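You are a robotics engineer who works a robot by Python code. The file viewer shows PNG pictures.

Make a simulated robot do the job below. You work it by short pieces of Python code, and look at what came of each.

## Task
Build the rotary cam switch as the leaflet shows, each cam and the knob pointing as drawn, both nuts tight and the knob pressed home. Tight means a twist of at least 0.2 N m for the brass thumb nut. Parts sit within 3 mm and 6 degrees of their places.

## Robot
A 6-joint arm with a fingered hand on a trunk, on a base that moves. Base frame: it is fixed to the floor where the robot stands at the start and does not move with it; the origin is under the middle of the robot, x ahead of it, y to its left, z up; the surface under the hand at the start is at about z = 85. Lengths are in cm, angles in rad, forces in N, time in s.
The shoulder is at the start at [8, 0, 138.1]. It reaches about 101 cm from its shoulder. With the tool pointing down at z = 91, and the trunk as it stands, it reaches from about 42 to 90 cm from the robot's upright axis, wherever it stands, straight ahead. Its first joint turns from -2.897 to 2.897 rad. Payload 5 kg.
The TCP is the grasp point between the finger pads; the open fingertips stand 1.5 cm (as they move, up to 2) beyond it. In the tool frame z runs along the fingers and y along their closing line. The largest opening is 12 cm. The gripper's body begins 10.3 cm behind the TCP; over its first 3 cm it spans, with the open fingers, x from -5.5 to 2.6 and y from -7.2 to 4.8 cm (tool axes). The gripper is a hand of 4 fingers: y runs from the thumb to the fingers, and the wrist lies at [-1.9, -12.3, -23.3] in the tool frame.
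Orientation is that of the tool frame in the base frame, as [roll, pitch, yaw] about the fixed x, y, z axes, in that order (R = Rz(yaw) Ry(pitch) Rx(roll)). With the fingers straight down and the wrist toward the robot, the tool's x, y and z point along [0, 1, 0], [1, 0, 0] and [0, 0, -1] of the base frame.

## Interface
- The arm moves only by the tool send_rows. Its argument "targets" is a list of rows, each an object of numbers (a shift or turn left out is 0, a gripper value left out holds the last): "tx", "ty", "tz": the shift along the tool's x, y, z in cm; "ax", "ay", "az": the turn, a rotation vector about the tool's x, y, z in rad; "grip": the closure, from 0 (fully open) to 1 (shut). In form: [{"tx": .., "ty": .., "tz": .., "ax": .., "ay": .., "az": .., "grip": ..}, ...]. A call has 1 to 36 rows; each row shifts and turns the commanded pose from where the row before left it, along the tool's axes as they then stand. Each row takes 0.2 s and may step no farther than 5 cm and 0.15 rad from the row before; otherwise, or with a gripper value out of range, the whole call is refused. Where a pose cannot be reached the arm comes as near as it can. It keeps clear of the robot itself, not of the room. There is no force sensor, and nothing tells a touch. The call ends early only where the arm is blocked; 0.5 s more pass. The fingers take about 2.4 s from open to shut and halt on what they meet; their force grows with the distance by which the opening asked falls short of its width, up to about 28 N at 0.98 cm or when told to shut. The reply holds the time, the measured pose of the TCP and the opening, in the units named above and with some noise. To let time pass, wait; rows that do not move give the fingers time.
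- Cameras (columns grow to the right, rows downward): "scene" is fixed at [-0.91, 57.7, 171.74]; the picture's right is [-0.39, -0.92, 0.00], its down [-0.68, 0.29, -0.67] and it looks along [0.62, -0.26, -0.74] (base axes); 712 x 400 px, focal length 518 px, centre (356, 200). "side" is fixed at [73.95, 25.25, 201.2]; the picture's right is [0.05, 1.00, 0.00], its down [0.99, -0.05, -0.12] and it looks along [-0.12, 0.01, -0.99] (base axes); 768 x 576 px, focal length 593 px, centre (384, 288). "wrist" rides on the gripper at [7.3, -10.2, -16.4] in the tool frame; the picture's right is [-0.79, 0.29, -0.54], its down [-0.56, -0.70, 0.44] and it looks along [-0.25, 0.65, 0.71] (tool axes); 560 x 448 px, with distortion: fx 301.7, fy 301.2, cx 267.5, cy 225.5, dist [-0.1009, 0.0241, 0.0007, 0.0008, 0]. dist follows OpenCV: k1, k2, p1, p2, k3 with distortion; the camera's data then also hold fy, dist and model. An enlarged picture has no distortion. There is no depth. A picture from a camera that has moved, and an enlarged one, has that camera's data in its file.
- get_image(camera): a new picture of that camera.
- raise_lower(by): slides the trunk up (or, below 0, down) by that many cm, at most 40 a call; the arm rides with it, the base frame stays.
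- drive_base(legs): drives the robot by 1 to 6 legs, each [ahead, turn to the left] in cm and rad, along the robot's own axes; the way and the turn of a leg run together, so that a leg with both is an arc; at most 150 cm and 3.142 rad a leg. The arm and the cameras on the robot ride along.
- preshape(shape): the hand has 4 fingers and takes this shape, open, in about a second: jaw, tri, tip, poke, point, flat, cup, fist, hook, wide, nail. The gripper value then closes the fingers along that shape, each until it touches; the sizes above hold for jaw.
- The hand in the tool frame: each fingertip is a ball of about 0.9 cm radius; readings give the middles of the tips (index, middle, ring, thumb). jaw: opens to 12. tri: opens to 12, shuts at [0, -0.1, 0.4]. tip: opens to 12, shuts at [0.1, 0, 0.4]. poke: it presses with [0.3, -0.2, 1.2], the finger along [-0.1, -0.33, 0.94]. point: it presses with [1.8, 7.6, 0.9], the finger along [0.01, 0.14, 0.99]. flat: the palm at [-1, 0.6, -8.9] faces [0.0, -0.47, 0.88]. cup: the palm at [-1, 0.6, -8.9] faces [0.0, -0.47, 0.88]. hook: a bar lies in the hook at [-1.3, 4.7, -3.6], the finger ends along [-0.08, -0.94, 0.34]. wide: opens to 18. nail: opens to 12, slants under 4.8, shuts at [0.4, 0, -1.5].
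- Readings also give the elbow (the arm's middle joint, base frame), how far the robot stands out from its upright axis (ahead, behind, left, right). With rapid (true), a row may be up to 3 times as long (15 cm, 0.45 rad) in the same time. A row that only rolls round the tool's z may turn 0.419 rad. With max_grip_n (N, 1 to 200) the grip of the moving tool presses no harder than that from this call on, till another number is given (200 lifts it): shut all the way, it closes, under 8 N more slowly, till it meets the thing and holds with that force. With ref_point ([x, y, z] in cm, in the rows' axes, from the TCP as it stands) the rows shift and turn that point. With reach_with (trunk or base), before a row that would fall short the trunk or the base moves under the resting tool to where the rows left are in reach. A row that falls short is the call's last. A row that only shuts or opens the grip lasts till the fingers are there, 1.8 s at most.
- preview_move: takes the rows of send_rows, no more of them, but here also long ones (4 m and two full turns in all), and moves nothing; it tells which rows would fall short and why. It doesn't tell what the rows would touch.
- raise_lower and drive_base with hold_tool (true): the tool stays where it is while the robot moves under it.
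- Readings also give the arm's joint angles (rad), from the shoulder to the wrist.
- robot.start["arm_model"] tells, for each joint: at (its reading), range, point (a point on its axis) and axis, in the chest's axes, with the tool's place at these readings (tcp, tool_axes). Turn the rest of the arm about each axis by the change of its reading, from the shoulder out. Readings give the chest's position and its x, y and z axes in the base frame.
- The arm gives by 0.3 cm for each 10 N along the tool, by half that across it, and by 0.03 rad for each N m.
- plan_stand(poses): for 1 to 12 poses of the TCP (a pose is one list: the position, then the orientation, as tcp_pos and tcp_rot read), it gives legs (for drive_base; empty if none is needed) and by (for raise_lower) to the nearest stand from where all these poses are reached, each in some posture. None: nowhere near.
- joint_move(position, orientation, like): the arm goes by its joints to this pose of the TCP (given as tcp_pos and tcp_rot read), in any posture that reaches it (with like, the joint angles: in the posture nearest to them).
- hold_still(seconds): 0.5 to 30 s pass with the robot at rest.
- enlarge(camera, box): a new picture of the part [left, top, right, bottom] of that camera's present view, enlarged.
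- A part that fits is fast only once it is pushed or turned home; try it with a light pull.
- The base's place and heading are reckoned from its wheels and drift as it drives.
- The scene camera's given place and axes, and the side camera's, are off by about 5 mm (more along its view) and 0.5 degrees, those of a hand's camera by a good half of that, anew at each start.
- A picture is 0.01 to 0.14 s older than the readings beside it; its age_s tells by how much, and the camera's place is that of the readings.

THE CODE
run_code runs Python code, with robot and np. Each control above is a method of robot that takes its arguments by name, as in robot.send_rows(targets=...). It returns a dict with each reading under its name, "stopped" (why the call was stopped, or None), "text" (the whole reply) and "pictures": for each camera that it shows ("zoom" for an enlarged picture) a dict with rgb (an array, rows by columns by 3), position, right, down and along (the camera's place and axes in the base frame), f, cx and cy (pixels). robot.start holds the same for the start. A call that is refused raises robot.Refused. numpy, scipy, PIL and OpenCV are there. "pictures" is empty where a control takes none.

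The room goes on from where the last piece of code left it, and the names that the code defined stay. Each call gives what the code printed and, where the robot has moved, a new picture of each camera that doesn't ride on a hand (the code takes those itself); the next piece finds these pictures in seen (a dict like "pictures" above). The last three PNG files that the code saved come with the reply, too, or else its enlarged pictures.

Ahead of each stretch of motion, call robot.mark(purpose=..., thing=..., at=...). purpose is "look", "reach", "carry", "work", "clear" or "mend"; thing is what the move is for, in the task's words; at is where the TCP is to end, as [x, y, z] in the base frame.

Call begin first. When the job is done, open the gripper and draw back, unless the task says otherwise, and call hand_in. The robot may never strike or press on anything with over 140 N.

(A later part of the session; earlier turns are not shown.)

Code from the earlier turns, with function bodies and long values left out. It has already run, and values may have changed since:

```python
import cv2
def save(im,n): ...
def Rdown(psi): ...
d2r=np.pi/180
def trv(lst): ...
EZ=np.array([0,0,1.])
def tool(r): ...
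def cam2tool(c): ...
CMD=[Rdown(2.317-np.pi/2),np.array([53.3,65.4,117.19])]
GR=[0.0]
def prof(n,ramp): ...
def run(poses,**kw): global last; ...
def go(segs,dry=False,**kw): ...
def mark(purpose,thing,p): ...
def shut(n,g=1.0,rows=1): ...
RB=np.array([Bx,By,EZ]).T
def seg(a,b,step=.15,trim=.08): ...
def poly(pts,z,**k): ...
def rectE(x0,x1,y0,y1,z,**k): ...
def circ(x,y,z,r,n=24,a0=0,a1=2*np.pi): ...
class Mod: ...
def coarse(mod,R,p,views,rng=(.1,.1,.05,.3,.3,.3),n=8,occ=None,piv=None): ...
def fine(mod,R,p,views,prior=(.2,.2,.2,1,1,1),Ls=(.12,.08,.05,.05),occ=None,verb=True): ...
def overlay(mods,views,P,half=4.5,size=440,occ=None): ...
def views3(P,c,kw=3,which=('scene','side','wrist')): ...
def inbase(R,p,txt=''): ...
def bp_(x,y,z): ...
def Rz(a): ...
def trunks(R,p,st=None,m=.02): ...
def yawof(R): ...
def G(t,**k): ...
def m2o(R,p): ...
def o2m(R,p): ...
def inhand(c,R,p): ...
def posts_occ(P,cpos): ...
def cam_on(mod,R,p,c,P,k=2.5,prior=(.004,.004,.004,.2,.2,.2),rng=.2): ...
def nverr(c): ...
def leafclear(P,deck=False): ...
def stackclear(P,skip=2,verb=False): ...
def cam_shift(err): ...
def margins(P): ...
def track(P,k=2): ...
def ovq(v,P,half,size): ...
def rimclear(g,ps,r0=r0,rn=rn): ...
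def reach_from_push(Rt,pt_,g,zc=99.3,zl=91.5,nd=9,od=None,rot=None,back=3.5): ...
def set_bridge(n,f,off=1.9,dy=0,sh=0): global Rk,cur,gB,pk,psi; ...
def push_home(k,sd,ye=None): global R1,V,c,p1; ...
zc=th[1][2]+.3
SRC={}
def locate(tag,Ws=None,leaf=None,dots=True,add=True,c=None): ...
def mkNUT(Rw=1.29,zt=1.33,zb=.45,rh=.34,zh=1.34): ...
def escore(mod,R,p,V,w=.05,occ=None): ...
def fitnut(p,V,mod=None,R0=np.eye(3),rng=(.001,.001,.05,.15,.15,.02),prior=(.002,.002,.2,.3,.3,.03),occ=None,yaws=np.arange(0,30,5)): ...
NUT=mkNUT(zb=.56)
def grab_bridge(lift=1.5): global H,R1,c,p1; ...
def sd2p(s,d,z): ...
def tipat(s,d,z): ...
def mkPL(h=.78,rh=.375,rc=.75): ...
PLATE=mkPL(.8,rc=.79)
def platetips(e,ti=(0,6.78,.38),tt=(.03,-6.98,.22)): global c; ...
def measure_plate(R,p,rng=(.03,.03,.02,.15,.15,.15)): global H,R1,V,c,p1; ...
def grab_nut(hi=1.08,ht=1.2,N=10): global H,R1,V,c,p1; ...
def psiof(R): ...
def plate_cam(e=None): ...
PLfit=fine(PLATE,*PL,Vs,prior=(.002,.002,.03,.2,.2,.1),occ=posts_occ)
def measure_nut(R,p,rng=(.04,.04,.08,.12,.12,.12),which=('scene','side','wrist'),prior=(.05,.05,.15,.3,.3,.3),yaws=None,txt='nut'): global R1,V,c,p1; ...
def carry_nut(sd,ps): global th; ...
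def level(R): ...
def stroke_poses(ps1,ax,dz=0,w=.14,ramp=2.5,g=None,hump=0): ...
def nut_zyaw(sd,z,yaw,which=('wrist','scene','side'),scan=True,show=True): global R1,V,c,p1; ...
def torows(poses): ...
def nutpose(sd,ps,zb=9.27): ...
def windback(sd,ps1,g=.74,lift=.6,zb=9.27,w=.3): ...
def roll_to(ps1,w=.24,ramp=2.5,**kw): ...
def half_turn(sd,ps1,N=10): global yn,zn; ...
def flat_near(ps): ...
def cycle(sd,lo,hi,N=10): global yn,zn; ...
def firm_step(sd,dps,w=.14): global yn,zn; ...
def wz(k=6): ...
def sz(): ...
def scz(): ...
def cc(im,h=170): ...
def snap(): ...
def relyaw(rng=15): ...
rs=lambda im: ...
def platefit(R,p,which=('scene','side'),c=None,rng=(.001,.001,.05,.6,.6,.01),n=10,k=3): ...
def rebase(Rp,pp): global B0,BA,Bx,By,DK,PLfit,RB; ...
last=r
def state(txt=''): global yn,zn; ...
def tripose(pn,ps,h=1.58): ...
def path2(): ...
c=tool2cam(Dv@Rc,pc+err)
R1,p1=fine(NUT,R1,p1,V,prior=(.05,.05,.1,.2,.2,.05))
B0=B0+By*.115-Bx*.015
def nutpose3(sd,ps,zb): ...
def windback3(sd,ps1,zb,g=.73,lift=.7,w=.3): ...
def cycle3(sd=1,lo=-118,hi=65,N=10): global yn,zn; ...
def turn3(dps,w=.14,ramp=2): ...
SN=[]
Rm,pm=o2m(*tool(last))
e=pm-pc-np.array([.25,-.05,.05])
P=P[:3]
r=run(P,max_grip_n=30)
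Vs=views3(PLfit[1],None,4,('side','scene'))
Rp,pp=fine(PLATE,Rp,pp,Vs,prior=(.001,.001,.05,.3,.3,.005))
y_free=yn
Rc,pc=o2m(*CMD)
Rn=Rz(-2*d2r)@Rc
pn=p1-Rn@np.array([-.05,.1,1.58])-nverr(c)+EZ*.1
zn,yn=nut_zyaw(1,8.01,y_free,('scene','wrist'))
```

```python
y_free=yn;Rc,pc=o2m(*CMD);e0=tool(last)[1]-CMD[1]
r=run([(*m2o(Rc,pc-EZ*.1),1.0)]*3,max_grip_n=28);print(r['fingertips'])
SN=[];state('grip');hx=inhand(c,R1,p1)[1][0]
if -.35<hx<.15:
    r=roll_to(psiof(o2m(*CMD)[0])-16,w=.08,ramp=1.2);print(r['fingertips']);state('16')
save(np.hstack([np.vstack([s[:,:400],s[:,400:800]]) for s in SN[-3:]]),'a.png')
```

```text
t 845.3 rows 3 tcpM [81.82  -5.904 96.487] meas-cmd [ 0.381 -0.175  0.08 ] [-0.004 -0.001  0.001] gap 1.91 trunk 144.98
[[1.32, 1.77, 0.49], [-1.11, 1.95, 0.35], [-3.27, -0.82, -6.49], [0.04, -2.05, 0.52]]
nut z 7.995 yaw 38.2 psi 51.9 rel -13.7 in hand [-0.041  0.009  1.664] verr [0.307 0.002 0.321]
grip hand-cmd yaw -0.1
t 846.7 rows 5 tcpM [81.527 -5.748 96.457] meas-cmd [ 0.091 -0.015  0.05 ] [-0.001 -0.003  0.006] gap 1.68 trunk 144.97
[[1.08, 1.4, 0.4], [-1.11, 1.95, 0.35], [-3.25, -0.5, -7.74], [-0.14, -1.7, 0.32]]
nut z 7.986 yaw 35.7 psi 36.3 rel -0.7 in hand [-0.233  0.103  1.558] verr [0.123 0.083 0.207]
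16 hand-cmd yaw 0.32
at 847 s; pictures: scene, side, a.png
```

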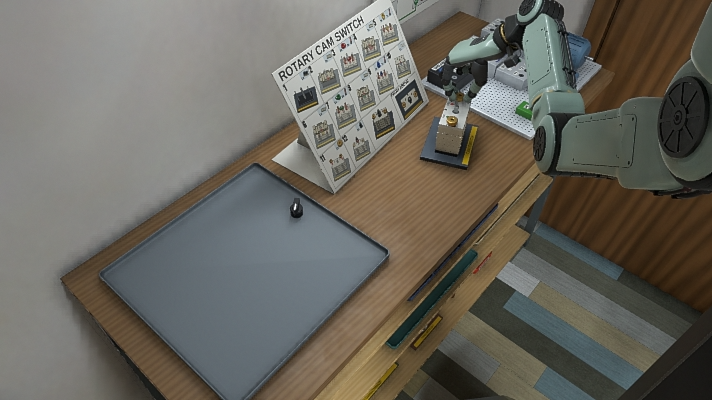

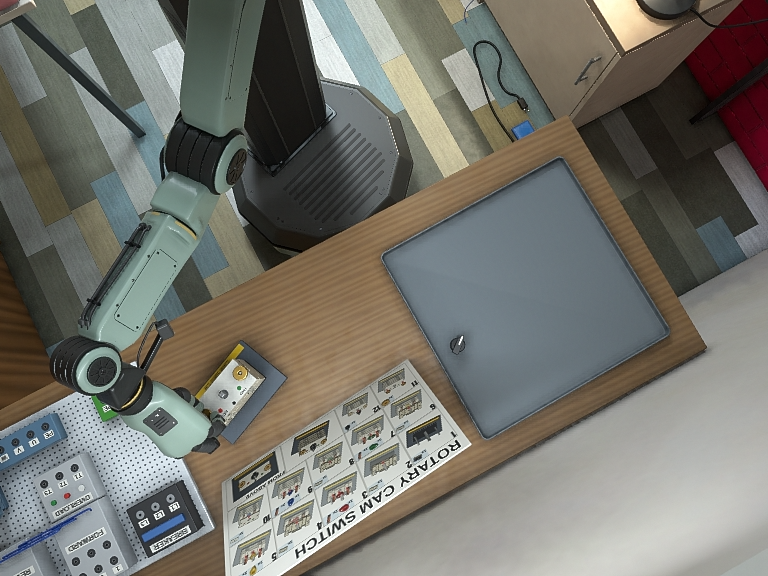

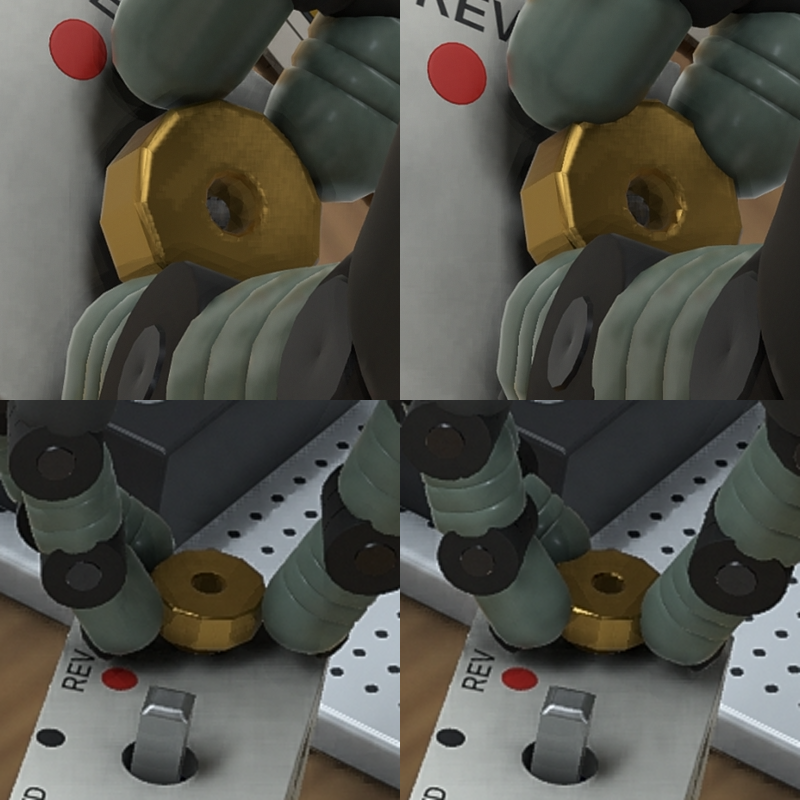

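```python
def twist(dps,dx,dy=0,n=4):
    Rc,pc=o2m(*CMD);P=[(*m2o(Rz(-dps*d2r*f)@Rc,pc+Rc@np.array([dx,dy,0])*min(1,f*1.6)),1.0) for f in prof(n,1.2)[1:]]
    r=run(P);print(r['fingertips']);return r
twist(12,-.25);state('28')
save(np.hstack([np.vstack([s[:,:400],s[:,400:800]]) for s in SN[-3:]]),'a.png')
```

```text
t 847.8 rows 4 tcpM [81.649 -5.877 96.507] meas-cmd [0.067 0.059 0.1  ] [ 0.001 -0.001  0.004] gap 1.56 trunk 144.97
[[1.25, 1.37, 0.34], [-1.19, 1.69, 0.41], [-3.25, -0.5, -7.74], [-0.24, -1.52, 0.17]]
nut z 8.0 yaw 35.7 psi 24.3 rel 11.3 in hand [-0.077  0.109  1.51 ] verr [0.036 0.183 0.173]
28 hand-cmd yaw 0.34
at 848 s; pictures: scene, side, a.png
```

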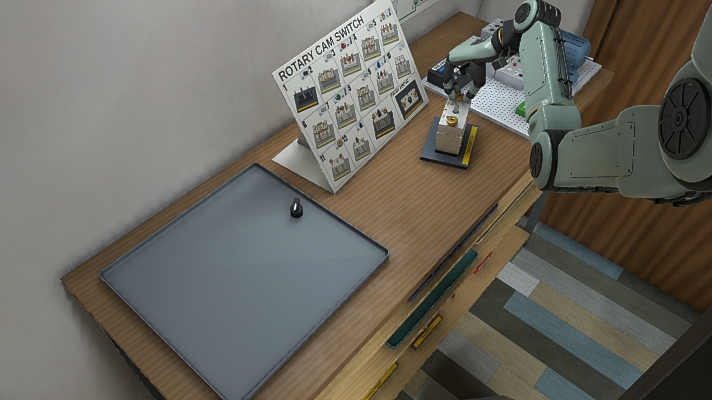

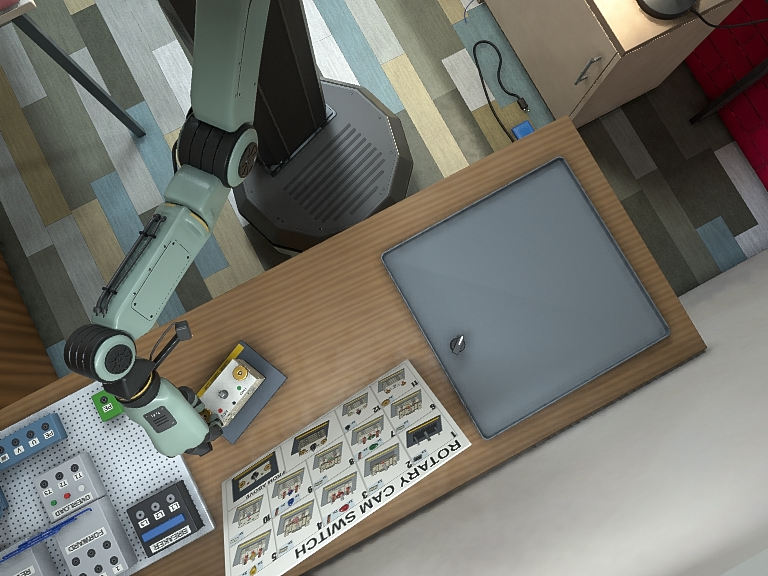

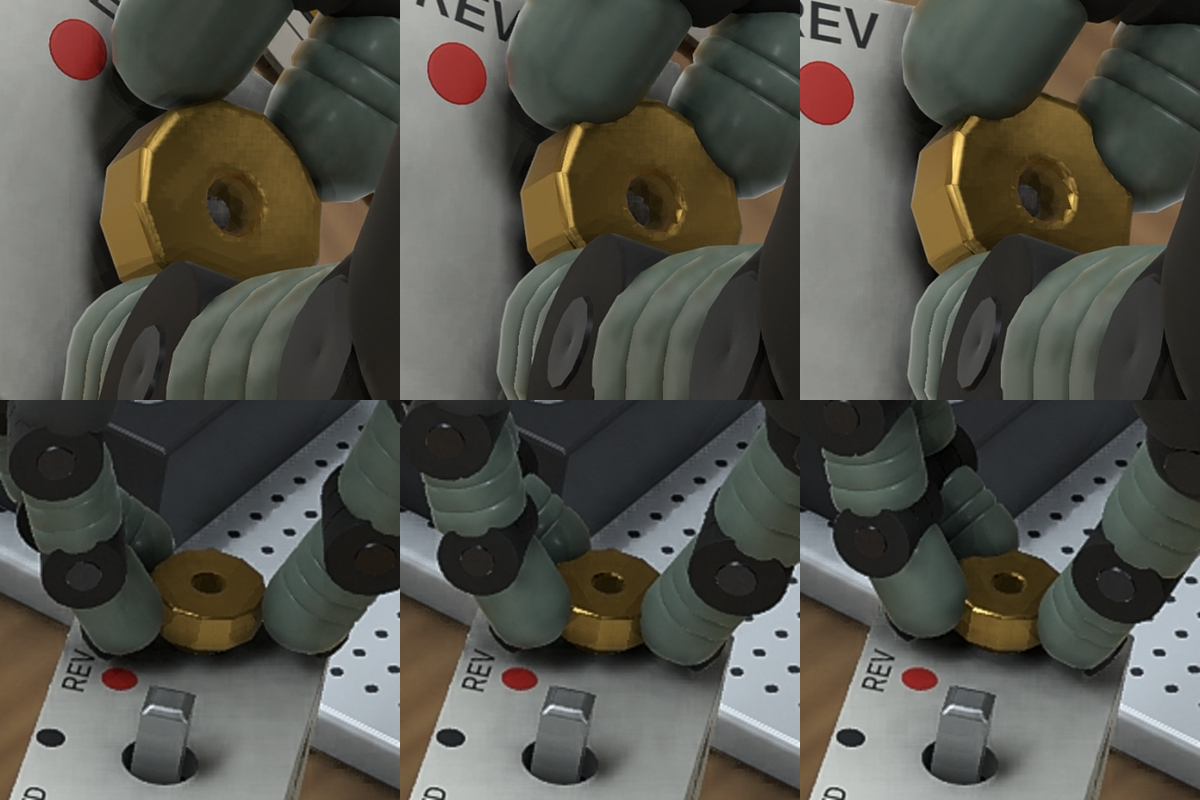

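```python
twist(12,-.1);state('40')
save(np.hstack([np.vstack([s[:,:400],s[:,400:800]]) for s in SN[-3:]]),'a.png')
```

```text
t 848.9 rows 4 tcpM [81.629 -5.867 96.507] meas-cmd [0.008 0.161 0.1  ] [0.009 0.004 0.015] gap 1.5 trunk 144.98
[[1.25, 1.37, 0.34], [-1.32, 1.7, 0.37], [-3.25, -0.5, -7.74], [-0.34, -1.57, 0.19]]
nut z 7.997 yaw 31.1 psi 12.8 rel -11.7 in hand [-0.089  0.268  1.762] verr [0.024 0.363 0.437]
40 hand-cmd yaw 0.81
at 849 s; pictures: scene, side, a.png
```

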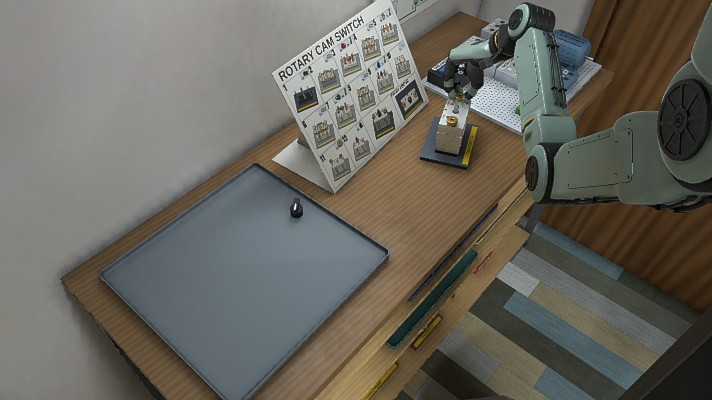

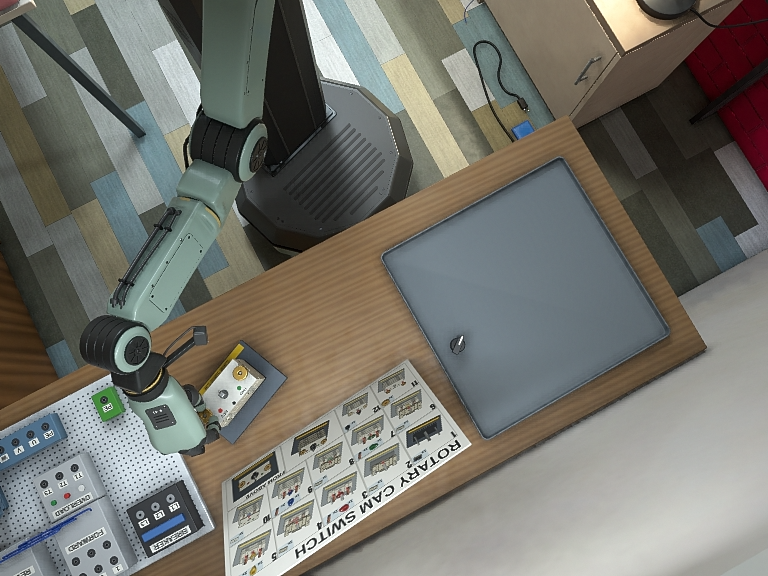

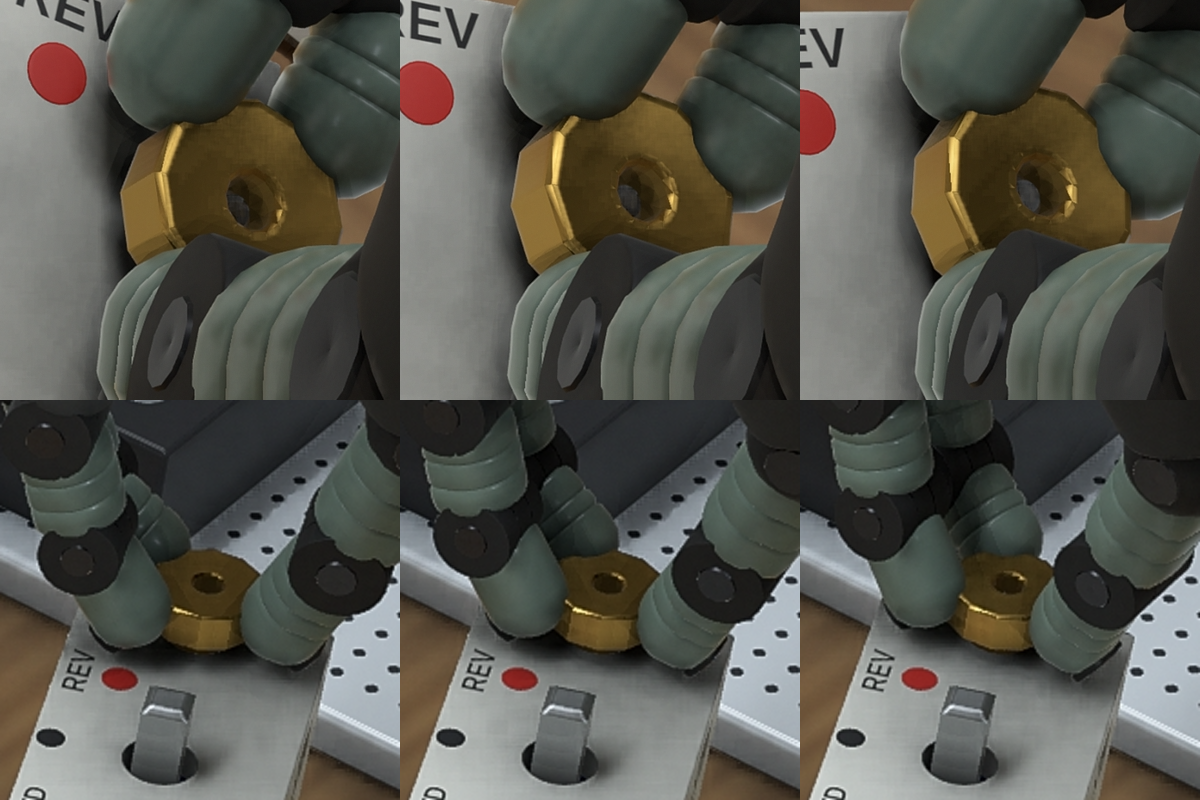

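```python
pk=np.array([71.45,39.95,85.09]);VK=views3(pk+EZ*1.6,None,3,('side','scene'))
save(overlay([],VK,pk+EZ*1.6,3,750),'a.png')
a=zc('side',254,476,6)['rgb'];b=zc('scene',407,100,6)['rgb']
save(np.hstack([cv2.resize(a[::-1,::-1].copy(),(768,576)),cv2.resize(b,(1025,576))]),'b.png')
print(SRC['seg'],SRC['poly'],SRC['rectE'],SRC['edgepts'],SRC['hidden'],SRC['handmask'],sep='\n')
```

```text
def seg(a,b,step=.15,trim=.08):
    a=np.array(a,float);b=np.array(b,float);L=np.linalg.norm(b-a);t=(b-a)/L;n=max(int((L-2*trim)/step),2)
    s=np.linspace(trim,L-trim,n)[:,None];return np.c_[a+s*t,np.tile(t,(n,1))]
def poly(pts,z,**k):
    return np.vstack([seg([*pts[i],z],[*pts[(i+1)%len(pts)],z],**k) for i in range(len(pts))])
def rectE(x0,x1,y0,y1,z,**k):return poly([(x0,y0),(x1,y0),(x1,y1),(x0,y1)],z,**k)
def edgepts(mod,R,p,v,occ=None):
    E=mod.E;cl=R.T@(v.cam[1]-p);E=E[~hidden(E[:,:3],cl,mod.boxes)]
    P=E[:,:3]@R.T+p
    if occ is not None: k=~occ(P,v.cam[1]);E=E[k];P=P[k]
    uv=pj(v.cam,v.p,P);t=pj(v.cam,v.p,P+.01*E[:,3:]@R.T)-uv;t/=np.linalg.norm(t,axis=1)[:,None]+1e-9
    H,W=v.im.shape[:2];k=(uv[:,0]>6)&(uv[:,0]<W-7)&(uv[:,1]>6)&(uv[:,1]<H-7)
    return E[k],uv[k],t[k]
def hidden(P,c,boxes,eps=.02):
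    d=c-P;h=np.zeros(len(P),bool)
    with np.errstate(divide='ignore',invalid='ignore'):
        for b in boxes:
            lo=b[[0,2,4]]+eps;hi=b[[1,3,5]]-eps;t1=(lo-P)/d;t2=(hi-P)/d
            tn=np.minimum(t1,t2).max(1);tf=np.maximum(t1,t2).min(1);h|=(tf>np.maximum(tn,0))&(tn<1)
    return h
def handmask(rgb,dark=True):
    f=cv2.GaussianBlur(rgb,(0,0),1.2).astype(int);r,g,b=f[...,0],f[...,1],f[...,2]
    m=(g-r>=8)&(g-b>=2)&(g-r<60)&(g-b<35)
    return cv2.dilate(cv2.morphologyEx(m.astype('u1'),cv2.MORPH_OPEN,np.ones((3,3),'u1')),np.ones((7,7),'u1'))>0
at 849 s; pictures: a.png, b.png
```

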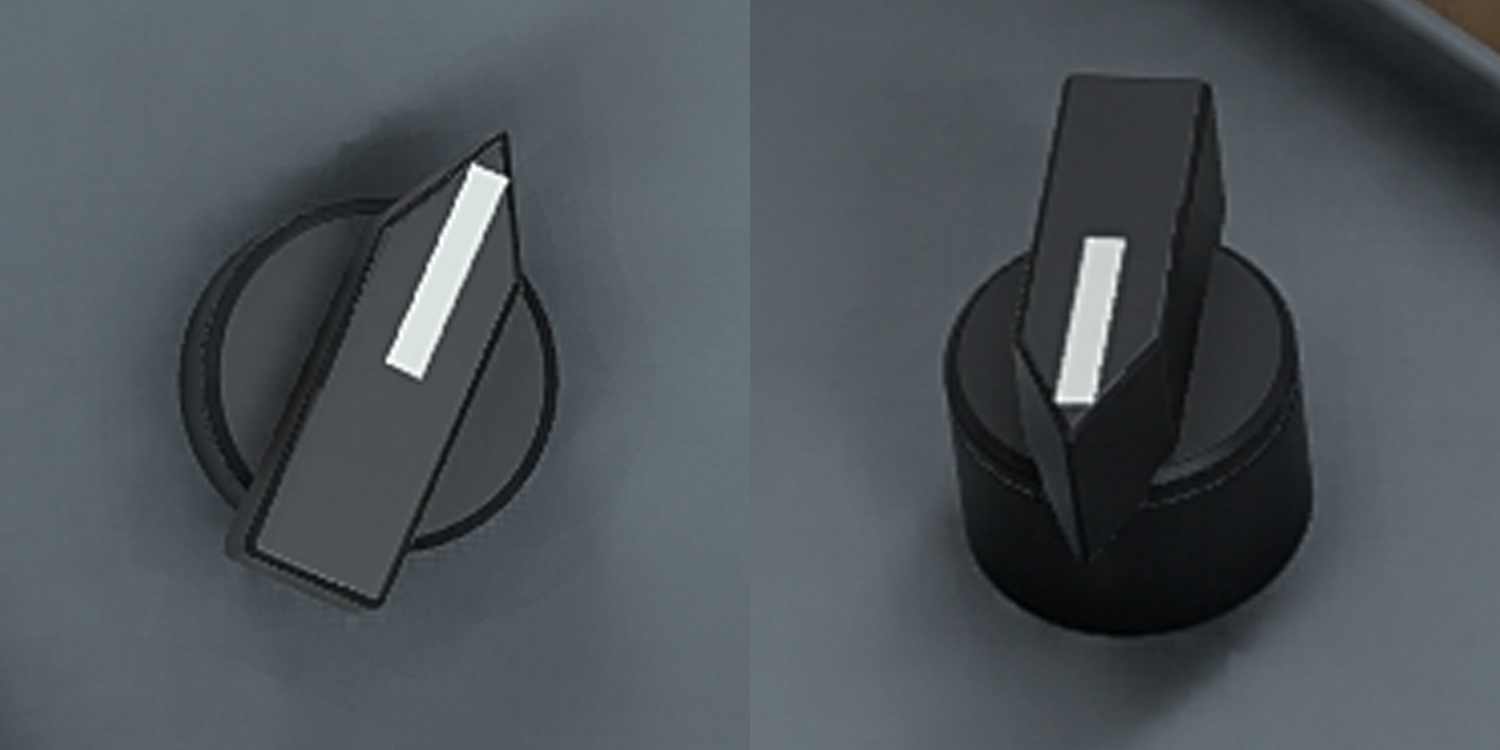

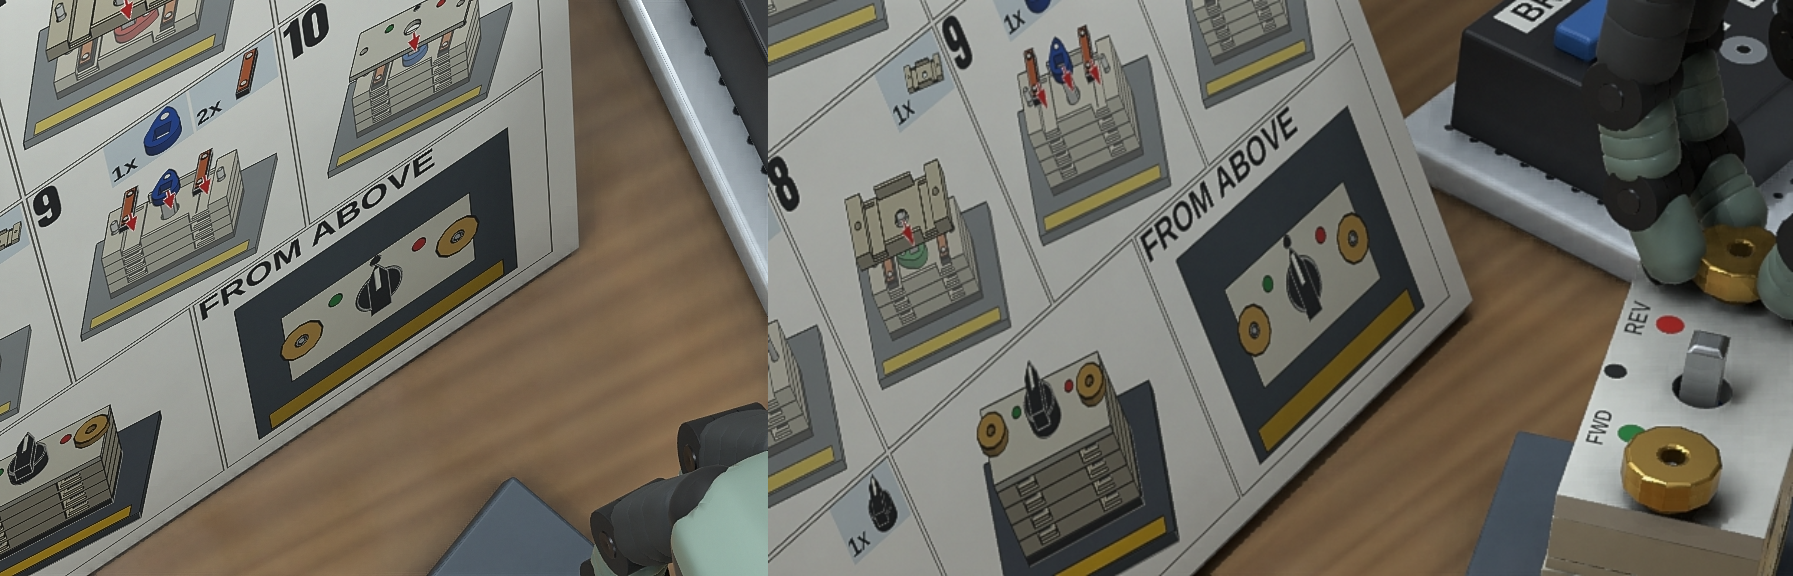

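```python
P0=pk+EZ*1.6;qs=[ovq(v,P0,3,750) for v in VK]
prs={'w0a':((386,363),(1126,239)),'w0b':((421,381),(1086,238)),'w1a':((472,163),(1095,404)),'w1b':((509,179),(1055,404)),'ba':((250,548),(1205,82)),'bb':((382,605),(1067,76)),'sa':((381,228),(1160,342)),'sb':((521,285),(1016,340)),'tip':((505,134),(1071,432))}
KP={}
for k,(a,b) in prs.items():
    X,e=trv([(VK[0].cam,qs[0],*a),(VK[1].cam,qs[1],b[0]-750,b[1])]);KP[k]=X
ax_=(KP['w1a']+KP['w1b']+KP['tip']*2+KP['sa']+KP['sb'])/6-(KP['ba']+KP['bb'])/2;ky=np.arctan2(ax_[1],ax_[0]);print(ky/d2r)
Rk=Rz(ky);o=(KP['w0a']+KP['w0b'])/2;o[2]=85.09
for k,X in KP.items():print(k,Rk.T@(X-o))
def mkK(r=1.35,hc=1.9,ht=3.2,xb=-1.7,xs=1.0,xt=2.1,w=.57,x0=0.0,x1=1.7,ww=.15,hb=1.9):
    top=[(xb,-w),(xs,-w),(xt,0),(xs,w),(xb,w)]
    E=[poly(top,ht),rectE(x0,x1,-ww,ww,ht+.02,step=.1),circ(0,0,0,r,48),circ(0,0,hc-.1,r,48),poly(top,hb)]+[seg([x,y,hb],[x,y,ht]) for x,y in top]
    bx=[(xb,xs,-w,w,hb,ht),(xs,(xs+xt)/2,-w/2,w/2,hb,ht)]+[(-r*np.cos(a),r*np.cos(a),-r*np.sin(a),r*np.sin(a),0,hc) for a in np.linspace(.15,1.42,8)]
    return Mod(E,bx)
KN=mkK();R2,p2=fine(KN,Rk,o,VK,prior=(.002,.002,.05,.2,.2,.02));print(p2,yawof(R2)/d2r)
save(overlay([(KN,R2,p2)],VK,P0,3,750),'a.png')
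```

```text
153.32295722123615
w0a [0.007 0.157 3.23 ]
w0b [-0.007 -0.157  3.202]
w1a [1.712 0.149 3.22 ]
w1b [ 1.716 -0.165  3.202]
ba [-1.736  0.55   3.167]
bb [-1.726 -0.556  3.171]
sa [0.968 0.571 3.13 ]
sb [ 1.003 -0.582  3.11 ]
tip [2.023 0.005 3.237]
fit n [190, 194] med 0.72 sd [0.004 0.005 0.003 0.013 0.01  0.013]
[71.495 39.896 85.028] 152.68826888254128
at 849 s; pictures: a.png
```

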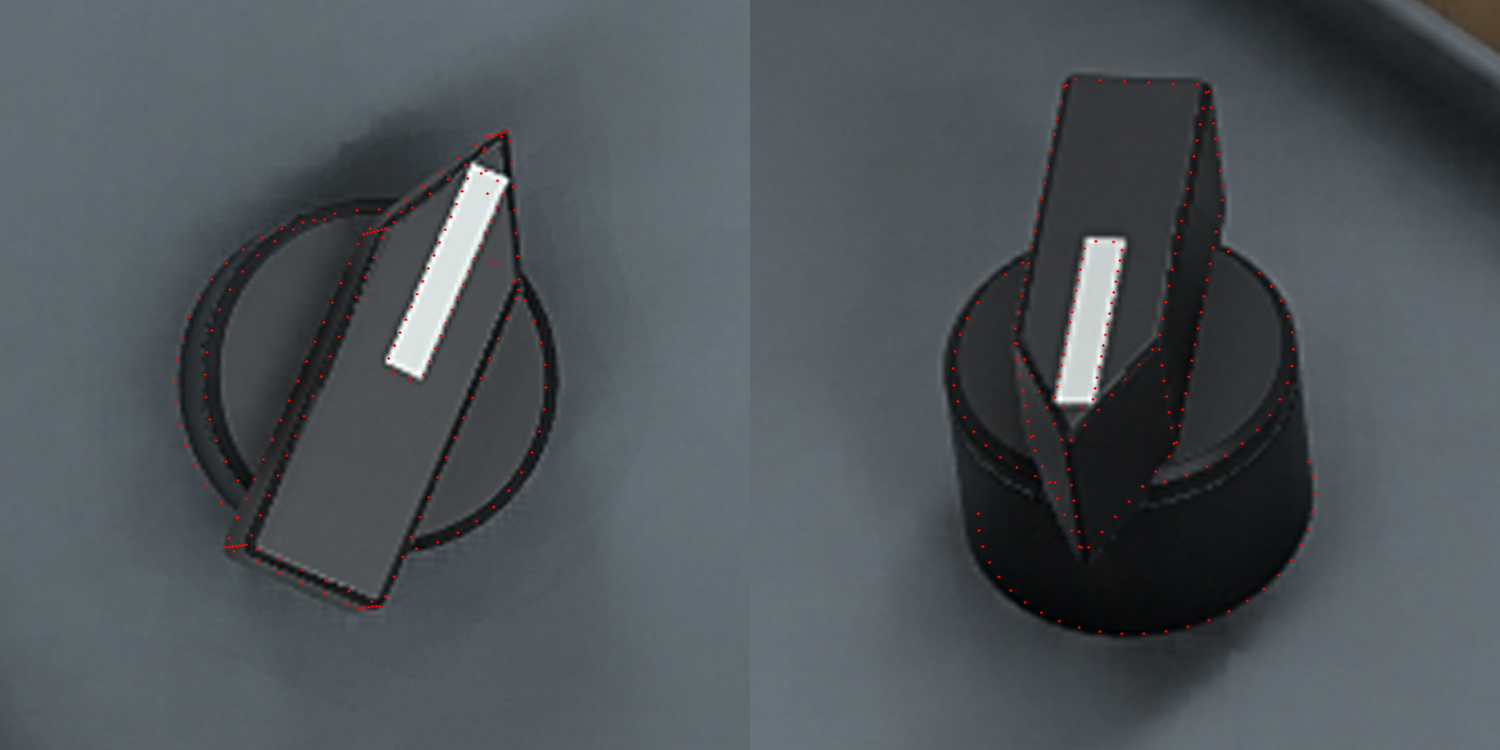

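```python
best=[]
for r_ in(1.35,1.4,1.43):
  for hc in(1.7,1.8,1.9):
    for x0 in(0,.05,.1):
        K_=mkK(r=r_,hc=hc,hb=hc-.1,ht=3.17,xb=-1.75+x0,xs=1.0+x0,xt=2.05+x0,w=.6,x0=x0,x1=1.71+x0,ww=.157)
        R2,p2=fine(K_,Rk,o-Rk[:,0]*x0,VK,prior=(.002,.002,.05,.2,.2,.005),verb=False);best.append((escore(K_,R2,p2,VK,w=.03),r_,hc,x0,K_,R2,p2))
best.sort(key=lambda b:-b[0]);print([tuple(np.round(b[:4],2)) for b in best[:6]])
_,r_,hc,x0,KN,Rk,pk=best[0];print(pk,yawof(Rk)/d2r)
save(overlay([(KN,Rk,pk)],VK,P0,3,750),'a.png')
for a in(63,-117):print(a,trunks(Rdown(a*d2r),pk+EZ*3.2))
for a in(-42,138):print(a,trunks(Rdown(a*d2r),bp_(0,0,11.5)))
for a in(153,-27):print(a,trunks(Rdown(a*d2r),pk+EZ*2))
for a in(48,-132):print(a,trunks(Rdown(a*d2r),bp_(0,0,10)))
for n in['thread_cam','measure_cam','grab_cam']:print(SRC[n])
```

```text
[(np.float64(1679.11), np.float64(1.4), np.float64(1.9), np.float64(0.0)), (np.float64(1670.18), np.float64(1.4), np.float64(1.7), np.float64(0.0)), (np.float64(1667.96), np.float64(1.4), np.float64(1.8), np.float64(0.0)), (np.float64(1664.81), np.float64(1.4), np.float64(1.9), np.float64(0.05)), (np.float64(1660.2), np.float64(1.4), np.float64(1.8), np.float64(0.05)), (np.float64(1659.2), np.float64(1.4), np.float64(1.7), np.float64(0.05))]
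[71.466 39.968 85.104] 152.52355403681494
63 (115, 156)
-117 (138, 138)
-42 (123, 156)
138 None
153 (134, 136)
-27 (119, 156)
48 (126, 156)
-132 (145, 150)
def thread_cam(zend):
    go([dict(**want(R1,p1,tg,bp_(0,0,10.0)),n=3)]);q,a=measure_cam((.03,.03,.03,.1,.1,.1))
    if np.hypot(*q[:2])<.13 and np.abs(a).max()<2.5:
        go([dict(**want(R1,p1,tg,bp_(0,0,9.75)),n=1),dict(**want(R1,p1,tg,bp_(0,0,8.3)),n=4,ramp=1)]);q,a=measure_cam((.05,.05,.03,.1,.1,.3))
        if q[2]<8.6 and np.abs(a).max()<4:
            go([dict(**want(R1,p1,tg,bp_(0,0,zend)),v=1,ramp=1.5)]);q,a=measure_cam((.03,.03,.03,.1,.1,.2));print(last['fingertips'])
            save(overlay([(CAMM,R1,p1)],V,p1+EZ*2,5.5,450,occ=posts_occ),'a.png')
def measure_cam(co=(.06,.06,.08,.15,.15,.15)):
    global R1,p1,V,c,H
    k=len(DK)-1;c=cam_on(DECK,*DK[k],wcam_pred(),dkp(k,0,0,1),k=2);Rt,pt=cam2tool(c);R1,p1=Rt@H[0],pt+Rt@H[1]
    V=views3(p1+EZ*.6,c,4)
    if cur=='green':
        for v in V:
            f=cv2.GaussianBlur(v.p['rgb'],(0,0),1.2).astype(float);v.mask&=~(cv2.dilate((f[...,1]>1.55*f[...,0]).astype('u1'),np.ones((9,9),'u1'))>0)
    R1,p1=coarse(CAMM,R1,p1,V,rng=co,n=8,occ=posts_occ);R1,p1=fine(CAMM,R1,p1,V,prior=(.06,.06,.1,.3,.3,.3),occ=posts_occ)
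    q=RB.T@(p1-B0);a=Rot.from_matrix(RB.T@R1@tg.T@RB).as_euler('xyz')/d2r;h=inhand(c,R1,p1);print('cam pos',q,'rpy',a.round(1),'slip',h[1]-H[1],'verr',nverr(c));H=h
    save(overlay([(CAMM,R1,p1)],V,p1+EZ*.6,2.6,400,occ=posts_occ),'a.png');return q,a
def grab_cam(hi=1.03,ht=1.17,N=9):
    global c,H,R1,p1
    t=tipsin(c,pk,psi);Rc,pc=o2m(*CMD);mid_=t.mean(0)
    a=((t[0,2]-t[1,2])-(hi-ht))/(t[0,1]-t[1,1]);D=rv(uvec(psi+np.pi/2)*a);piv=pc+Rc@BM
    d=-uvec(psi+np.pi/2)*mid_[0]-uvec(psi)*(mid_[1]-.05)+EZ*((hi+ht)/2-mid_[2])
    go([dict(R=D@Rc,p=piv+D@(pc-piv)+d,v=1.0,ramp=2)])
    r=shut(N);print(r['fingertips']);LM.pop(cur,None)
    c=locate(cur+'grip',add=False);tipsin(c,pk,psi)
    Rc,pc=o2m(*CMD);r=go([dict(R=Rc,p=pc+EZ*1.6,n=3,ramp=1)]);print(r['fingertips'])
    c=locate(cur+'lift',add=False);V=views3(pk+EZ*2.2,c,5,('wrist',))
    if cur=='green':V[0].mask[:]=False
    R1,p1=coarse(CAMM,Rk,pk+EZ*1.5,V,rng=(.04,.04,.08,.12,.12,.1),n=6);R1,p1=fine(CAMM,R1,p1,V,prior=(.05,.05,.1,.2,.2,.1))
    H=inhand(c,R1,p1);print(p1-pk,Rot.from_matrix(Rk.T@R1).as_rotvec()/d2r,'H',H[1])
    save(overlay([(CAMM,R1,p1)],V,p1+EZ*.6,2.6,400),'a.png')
at 849 s; pictures: a.png
```

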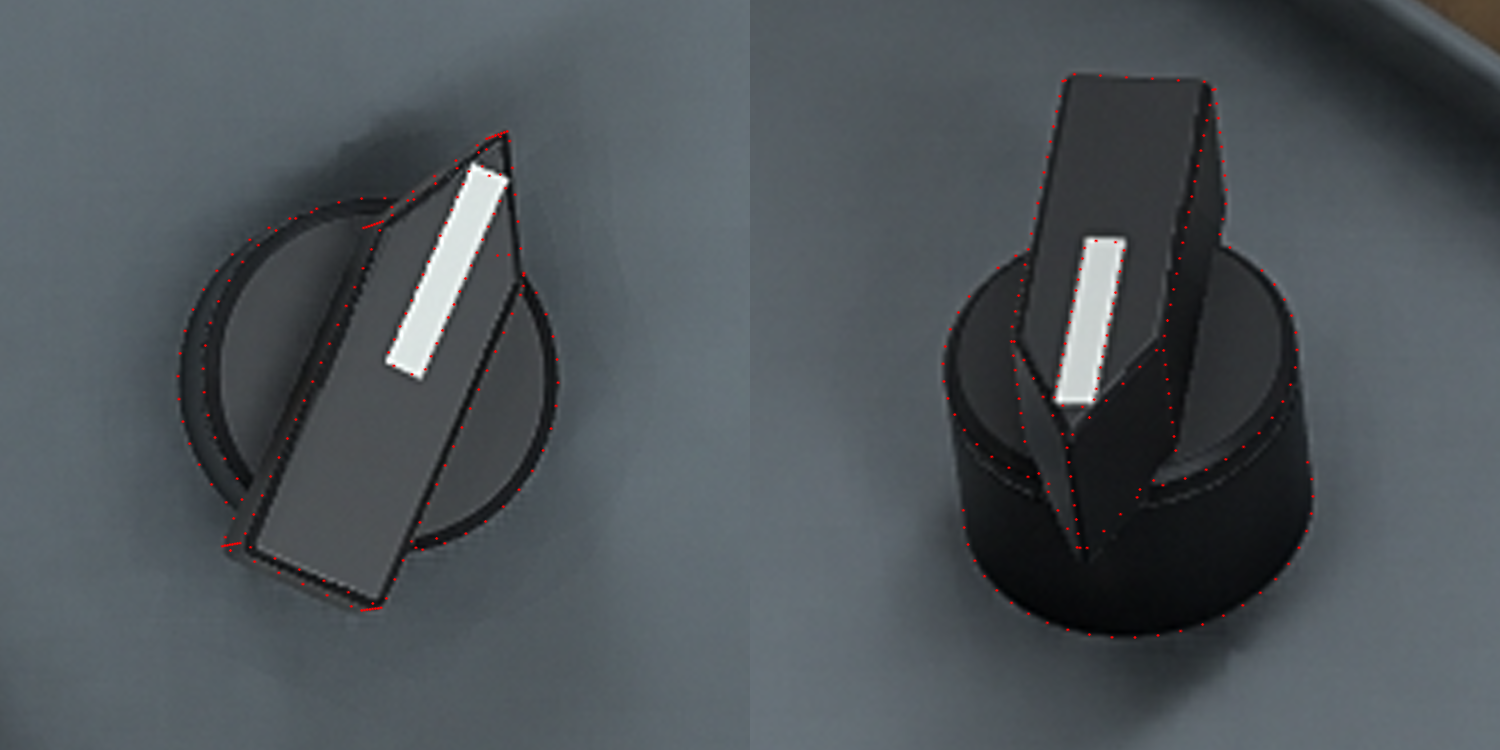

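```python
cur='knob';psi=yawof(Rk)-np.pi/2;KH=np.array([.37,0,3.22])
Rg=Rdown(psi);tg=(Rg,pk-Rg@KH+EZ*1.9-np.array([.25,-.15,.1]));Rc,pc=o2m(*CMD)
def path3():
    return [dict(R=Rc,p=pc+EZ*3.2,v=1.6,ramp=2),dict(R=Rdown(35*d2r),p=[70,20,pc[2]+2.5],ov=2,ramp=3,v=4.0),dict(R=tg[0],p=tg[1]+EZ*3,ov=3,ramp=3,v=4.0,g=.76),G(tg,ov=3,n=5)]
g0=GR[0];GR[0]=.7;P=go(path3(),dry=True);GR[0]=g0
print(leafclear(P),[leafclear([x]) for x in P],stackclear(P,2,True),min(margins(P)));print(track(P,1))
save(overlay([(KN,Rk,pk)],VK,P0,3,300),'a.png')
```

```text
rows 21 margin,elbow (np.float64(0.3873459828819368), np.float64(106.84212992099452)) max step 3.5573409232459006 0.08006
[np.float64(1.9), np.float64(1.4), np.float64(1.1), np.float64(1.8), np.float64(3.4), np.float64(5.8), np.float64(8.7), np.float64(11.8), np.float64(14.6), np.float64(17.2), np.float64(20.0), np.float64(22.7), np.float64(25.1), np.float64(27.7), np.float64(30.0), np.float64(31.4), np.float64(31.9), np.float64(31.9), np.float64(31.9)]
4.0 [np.float64(12.0), np.float64(12.6), np.float64(13.2), np.float64(13.1), np.float64(12.8), np.float64(12.3), np.float64(11.9), np.float64(11.5), np.float64(11.1), np.float64(10.7), np.float64(10.0), np.float64(8.8), np.float64(7.0), np.float64(5.0), np.float64(4.0), np.float64(4.2), np.float64(4.9), np.float64(5.6), np.float64(5.5), np.float64(5.3), np.float64(5.2)] 1.1 0.39
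[[81.6, -6.0, 96.8], [81.6, -6.0, 98.0], [81.4, -5.5, 99.2], [80.7, -3.9, 99.5], [79.4, -1.1, 99.5], [78.0, 2.1, 99.4], [76.5, 5.4, 99.3], [75.1, 8.6, 99.2], [73.6, 11.9, 99.1], [72.2, 15.1, 99.0], [71.0, 18.4, 98.8], [70.4, 21.7, 98.3], [70.4, 25.0, 97.5], [70.6, 28.3, 96.5], [70.9, 31.6, 95.5], [71.2, 35.0, 94.6], [71.4, 37.7, 93.5], [71.5, 39.4, 92.3], [71.5, 39.9, 91.1], [71.5, 39.9, 90.4], [71.5, 39.9, 90.1]]
at 849 s; pictures: a.png
```

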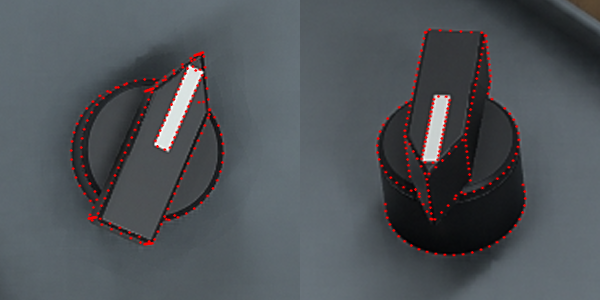

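```python
def path3():
    return [dict(R=Rc,p=pc+EZ*3.8,v=1.8,ramp=2),dict(R=Rdown(35*d2r),p=[69.5,20,pc[2]+2.8],ov=2,ramp=3,v=4.0),dict(R=tg[0],p=tg[1]+EZ*3,ov=3,ramp=3,v=4.0,g=.76),G(tg,ov=3,n=5)]
mark('clear','brass thumb nut',pc+EZ*3.8);run([(CMD[0],CMD[1],.7)],max_grip_n=30)
mark('reach','knob',tg[1]-EZ*1.9);go(path3())
c=cam_shift(tool(last)[1]-CMD[1]);c=cam_on(KN,Rk,pk,c,pk+EZ*2,k=3,prior=(.002,.002,.004,.2,.2,.2),rng=.2);print(nverr(c),inhand(c,Rk,pk)[1],last['fingertips'],psiof(cam2tool(c)[0]),psi/d2r)
V=views3(pk+EZ*2,c,3);save(overlay([(KN,Rk,pk)],V,pk+EZ*2.5,4.5,500),'a.png')
Vs=views3(PLfit[1],None,4,('side','scene'))
Rp,pp=coarse(PLATE,*PLfit,Vs,rng=(.001,.001,.02,.2,.2,.005),n=5);Rp,pp=fine(PLATE,Rp,pp,Vs,prior=(.001,.001,.05,.3,.3,.005));inbase(Rp,pp,'plate');inbase(*PLfit,'was');rebase(Rp,pp)
NF=[fitnut(bp_(sd*4.7,0,8),Vs,occ=posts_occ) for sd in(-1,1)]
for x in NF:q,a=inbase(*x,'nut');print(a[2]%30)
save(overlay([(PLATE,Rp,pp),(NUT,*NF[0]),(NUT,*NF[1])],Vs,pp,7.5,700),'b.png')
```

```text
t 850.4 rows 1 tcpM [81.992 -6.042 96.507] meas-cmd [ 0.368 -0.019  0.1  ] [0.004 0.005 0.001] gap 3.7 trunk 145.04
t 855.1 rows 22 tcpM [71.713 39.967 90.191] meas-cmd [0.168 0.017 0.067] [ 0.005  0.003 -0.003] gap 3.12 trunk 145.04
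[ 0.079 -0.039  0.353] [ 0.174 -0.023  5.373] [[1.09, 2.49, 0.44], [-1.07, 2.42, 0.41], [-3.31, -0.84, -6.51], [-0.04, -2.48, 0.3]] 62.6217658917348 62.52355403681496
fit n [295, 278] med 0.58 sd [0.001 0.001 0.001 0.003 0.003 0.004]
plate in base frame: pos [ 0.057 -0.044  7.215] rpy deg [0.   0.12 0.12]
was in base frame: pos [ 0.052 -0.043  7.216] rpy deg [-0.01  0.14  0.11]
B0 [78.301 -2.608 87.07 ] BA -0.7333889677220474 -42.020092591929476
fit n [101, 91] med 0.65 sd [0.008 0.002 0.016 0.005 0.01  0.009]
fit n [98, 97] med 0.7 sd [0.004 0.002 0.017 0.006 0.007 0.009]
nut in base frame: pos [-4.709 -0.027  8.011] rpy deg [ 1.4  -0.16 49.84]
19.837533104169424
nut in base frame: pos [4.702 0.022 8.014] rpy deg [ 0.08 -0.05 43.73]
13.730665201568222
at 855 s; pictures: scene, side, a.png, b.png
```

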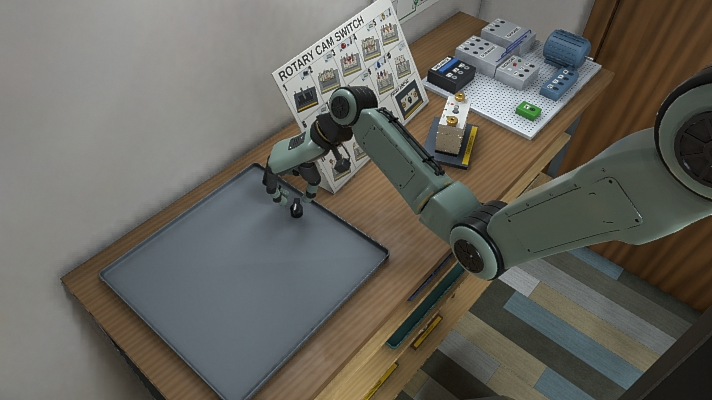

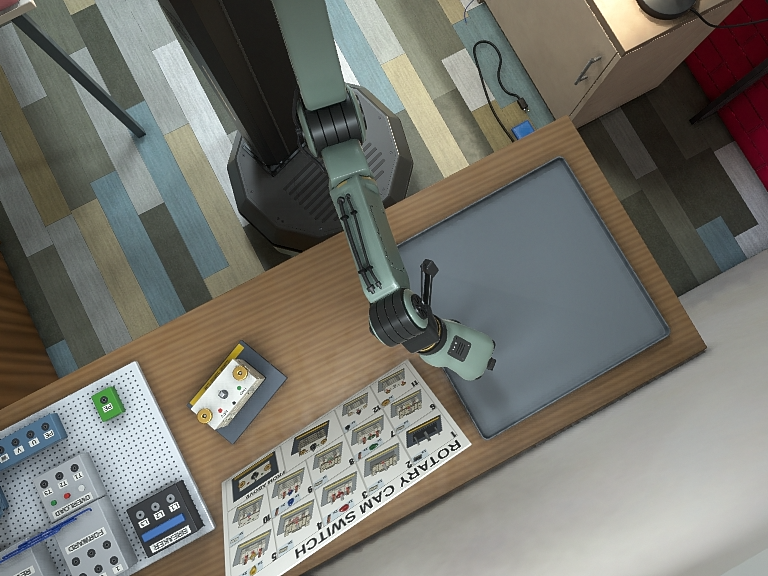

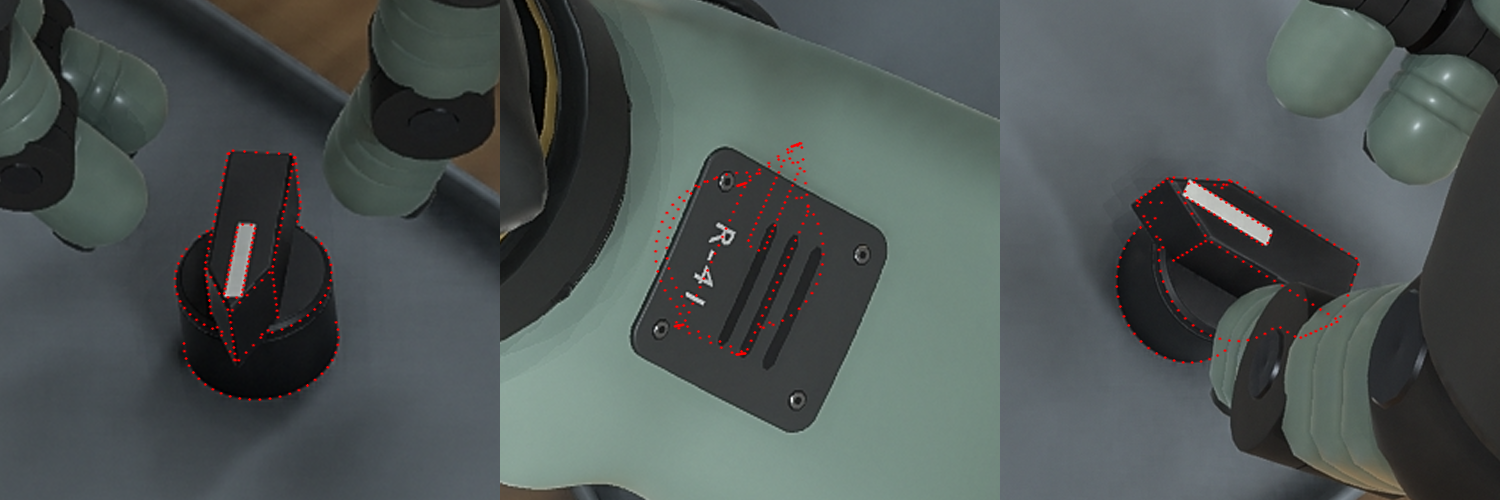

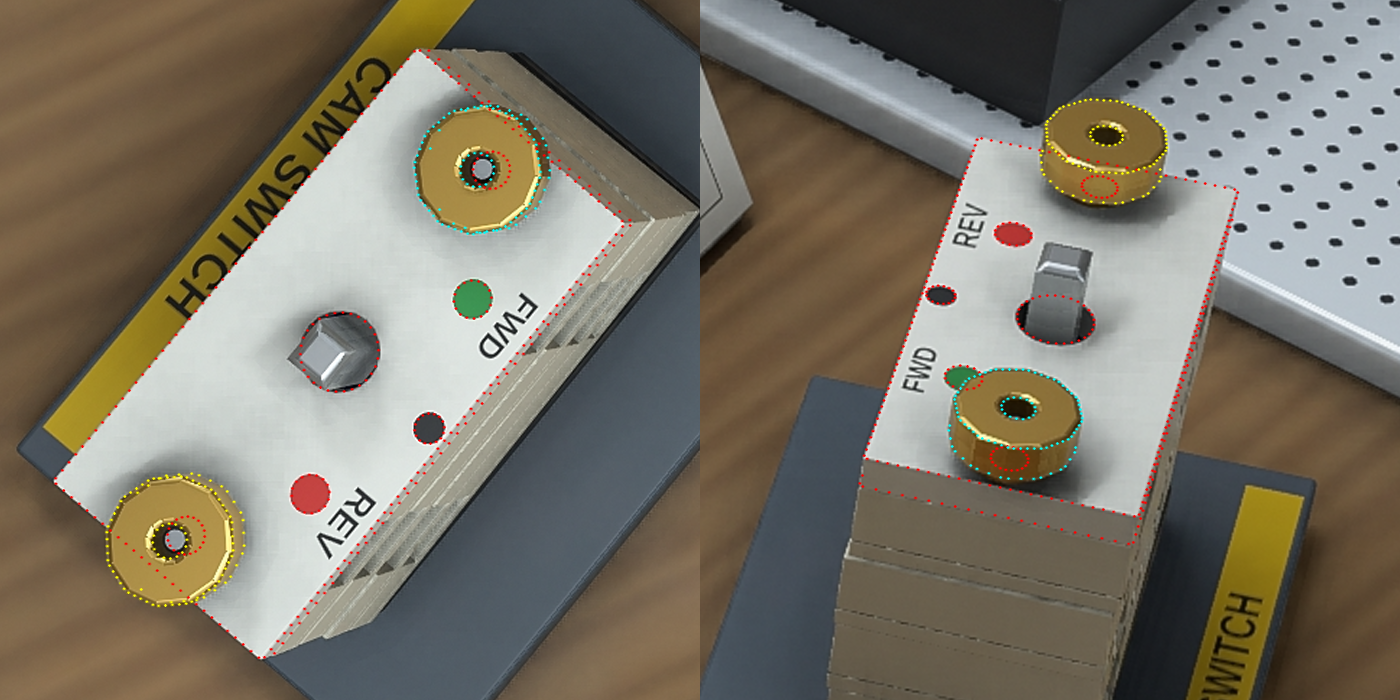

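```python
Vh=views3(bp_(0,0,9.3),None,4,('side','scene'))
def mkS(a=.33,ch=.25,zt=9.73):
    E=[rectE(-a,a,-a,a,zt,step=.05,trim=.06),rectE(-.5,.5,-.5,.5,zt-ch,step=.05,trim=.06)]+[seg([x,y,8.2],[x,y,zt-ch],step=.06) for x in(-.5,.5) for y in(-.5,.5)]
    return Mod(E,[(-.5,.5,-.5,.5,7,zt-ch),(-a,a,-a,a,7,zt)])
best=[]
for a in(.3,.33,.36):
  for ch in(.15,.2,.25,.3):
    S_=mkS(a,ch);R2,p2=coarse(S_,RB,B0,Vh,rng=(.0001,.0001,.05,.08,.08,.05),n=2);R2,p2=fine(S_,R2,p2,Vh,prior=(.0001,.0001,.1,.2,.2,.1),Ls=(.05,.04,.03),verb=False);best.append((escore(S_,R2,p2,Vh,w=.02),a,ch,S_,R2,p2))
best.sort(key=lambda b:-b[0])
for b in best[:4]:print(np.round(b[:3],2),end=' ');inbase(b[4],b[5],'shaft')
_,a,ch,SH,Rs,psf=best[0]
save(overlay([(SH,Rs,psf)],Vh,bp_(0,0,9.3),1.4,700),'a.png')
```

```text
[1398.61    0.33    0.15] shaft in base frame: pos [-0.015 -0.005 -0.005] rpy deg [ 0.   -0.    1.83]
[1362.41    0.3     0.15] shaft in base frame: pos [-0.007 -0.007 -0.007] rpy deg [ 0.   -0.    1.47]
[1341.17    0.36    0.15] shaft in base frame: pos [-0.014 -0.004 -0.038] rpy deg [ 0.   -0.    1.66]
[1297.14    0.33    0.2 ] shaft in base frame: pos [-0.011 -0.008 -0.007] rpy deg [ 0.   -0.    2.12]
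at 855 s; pictures: a.png
```

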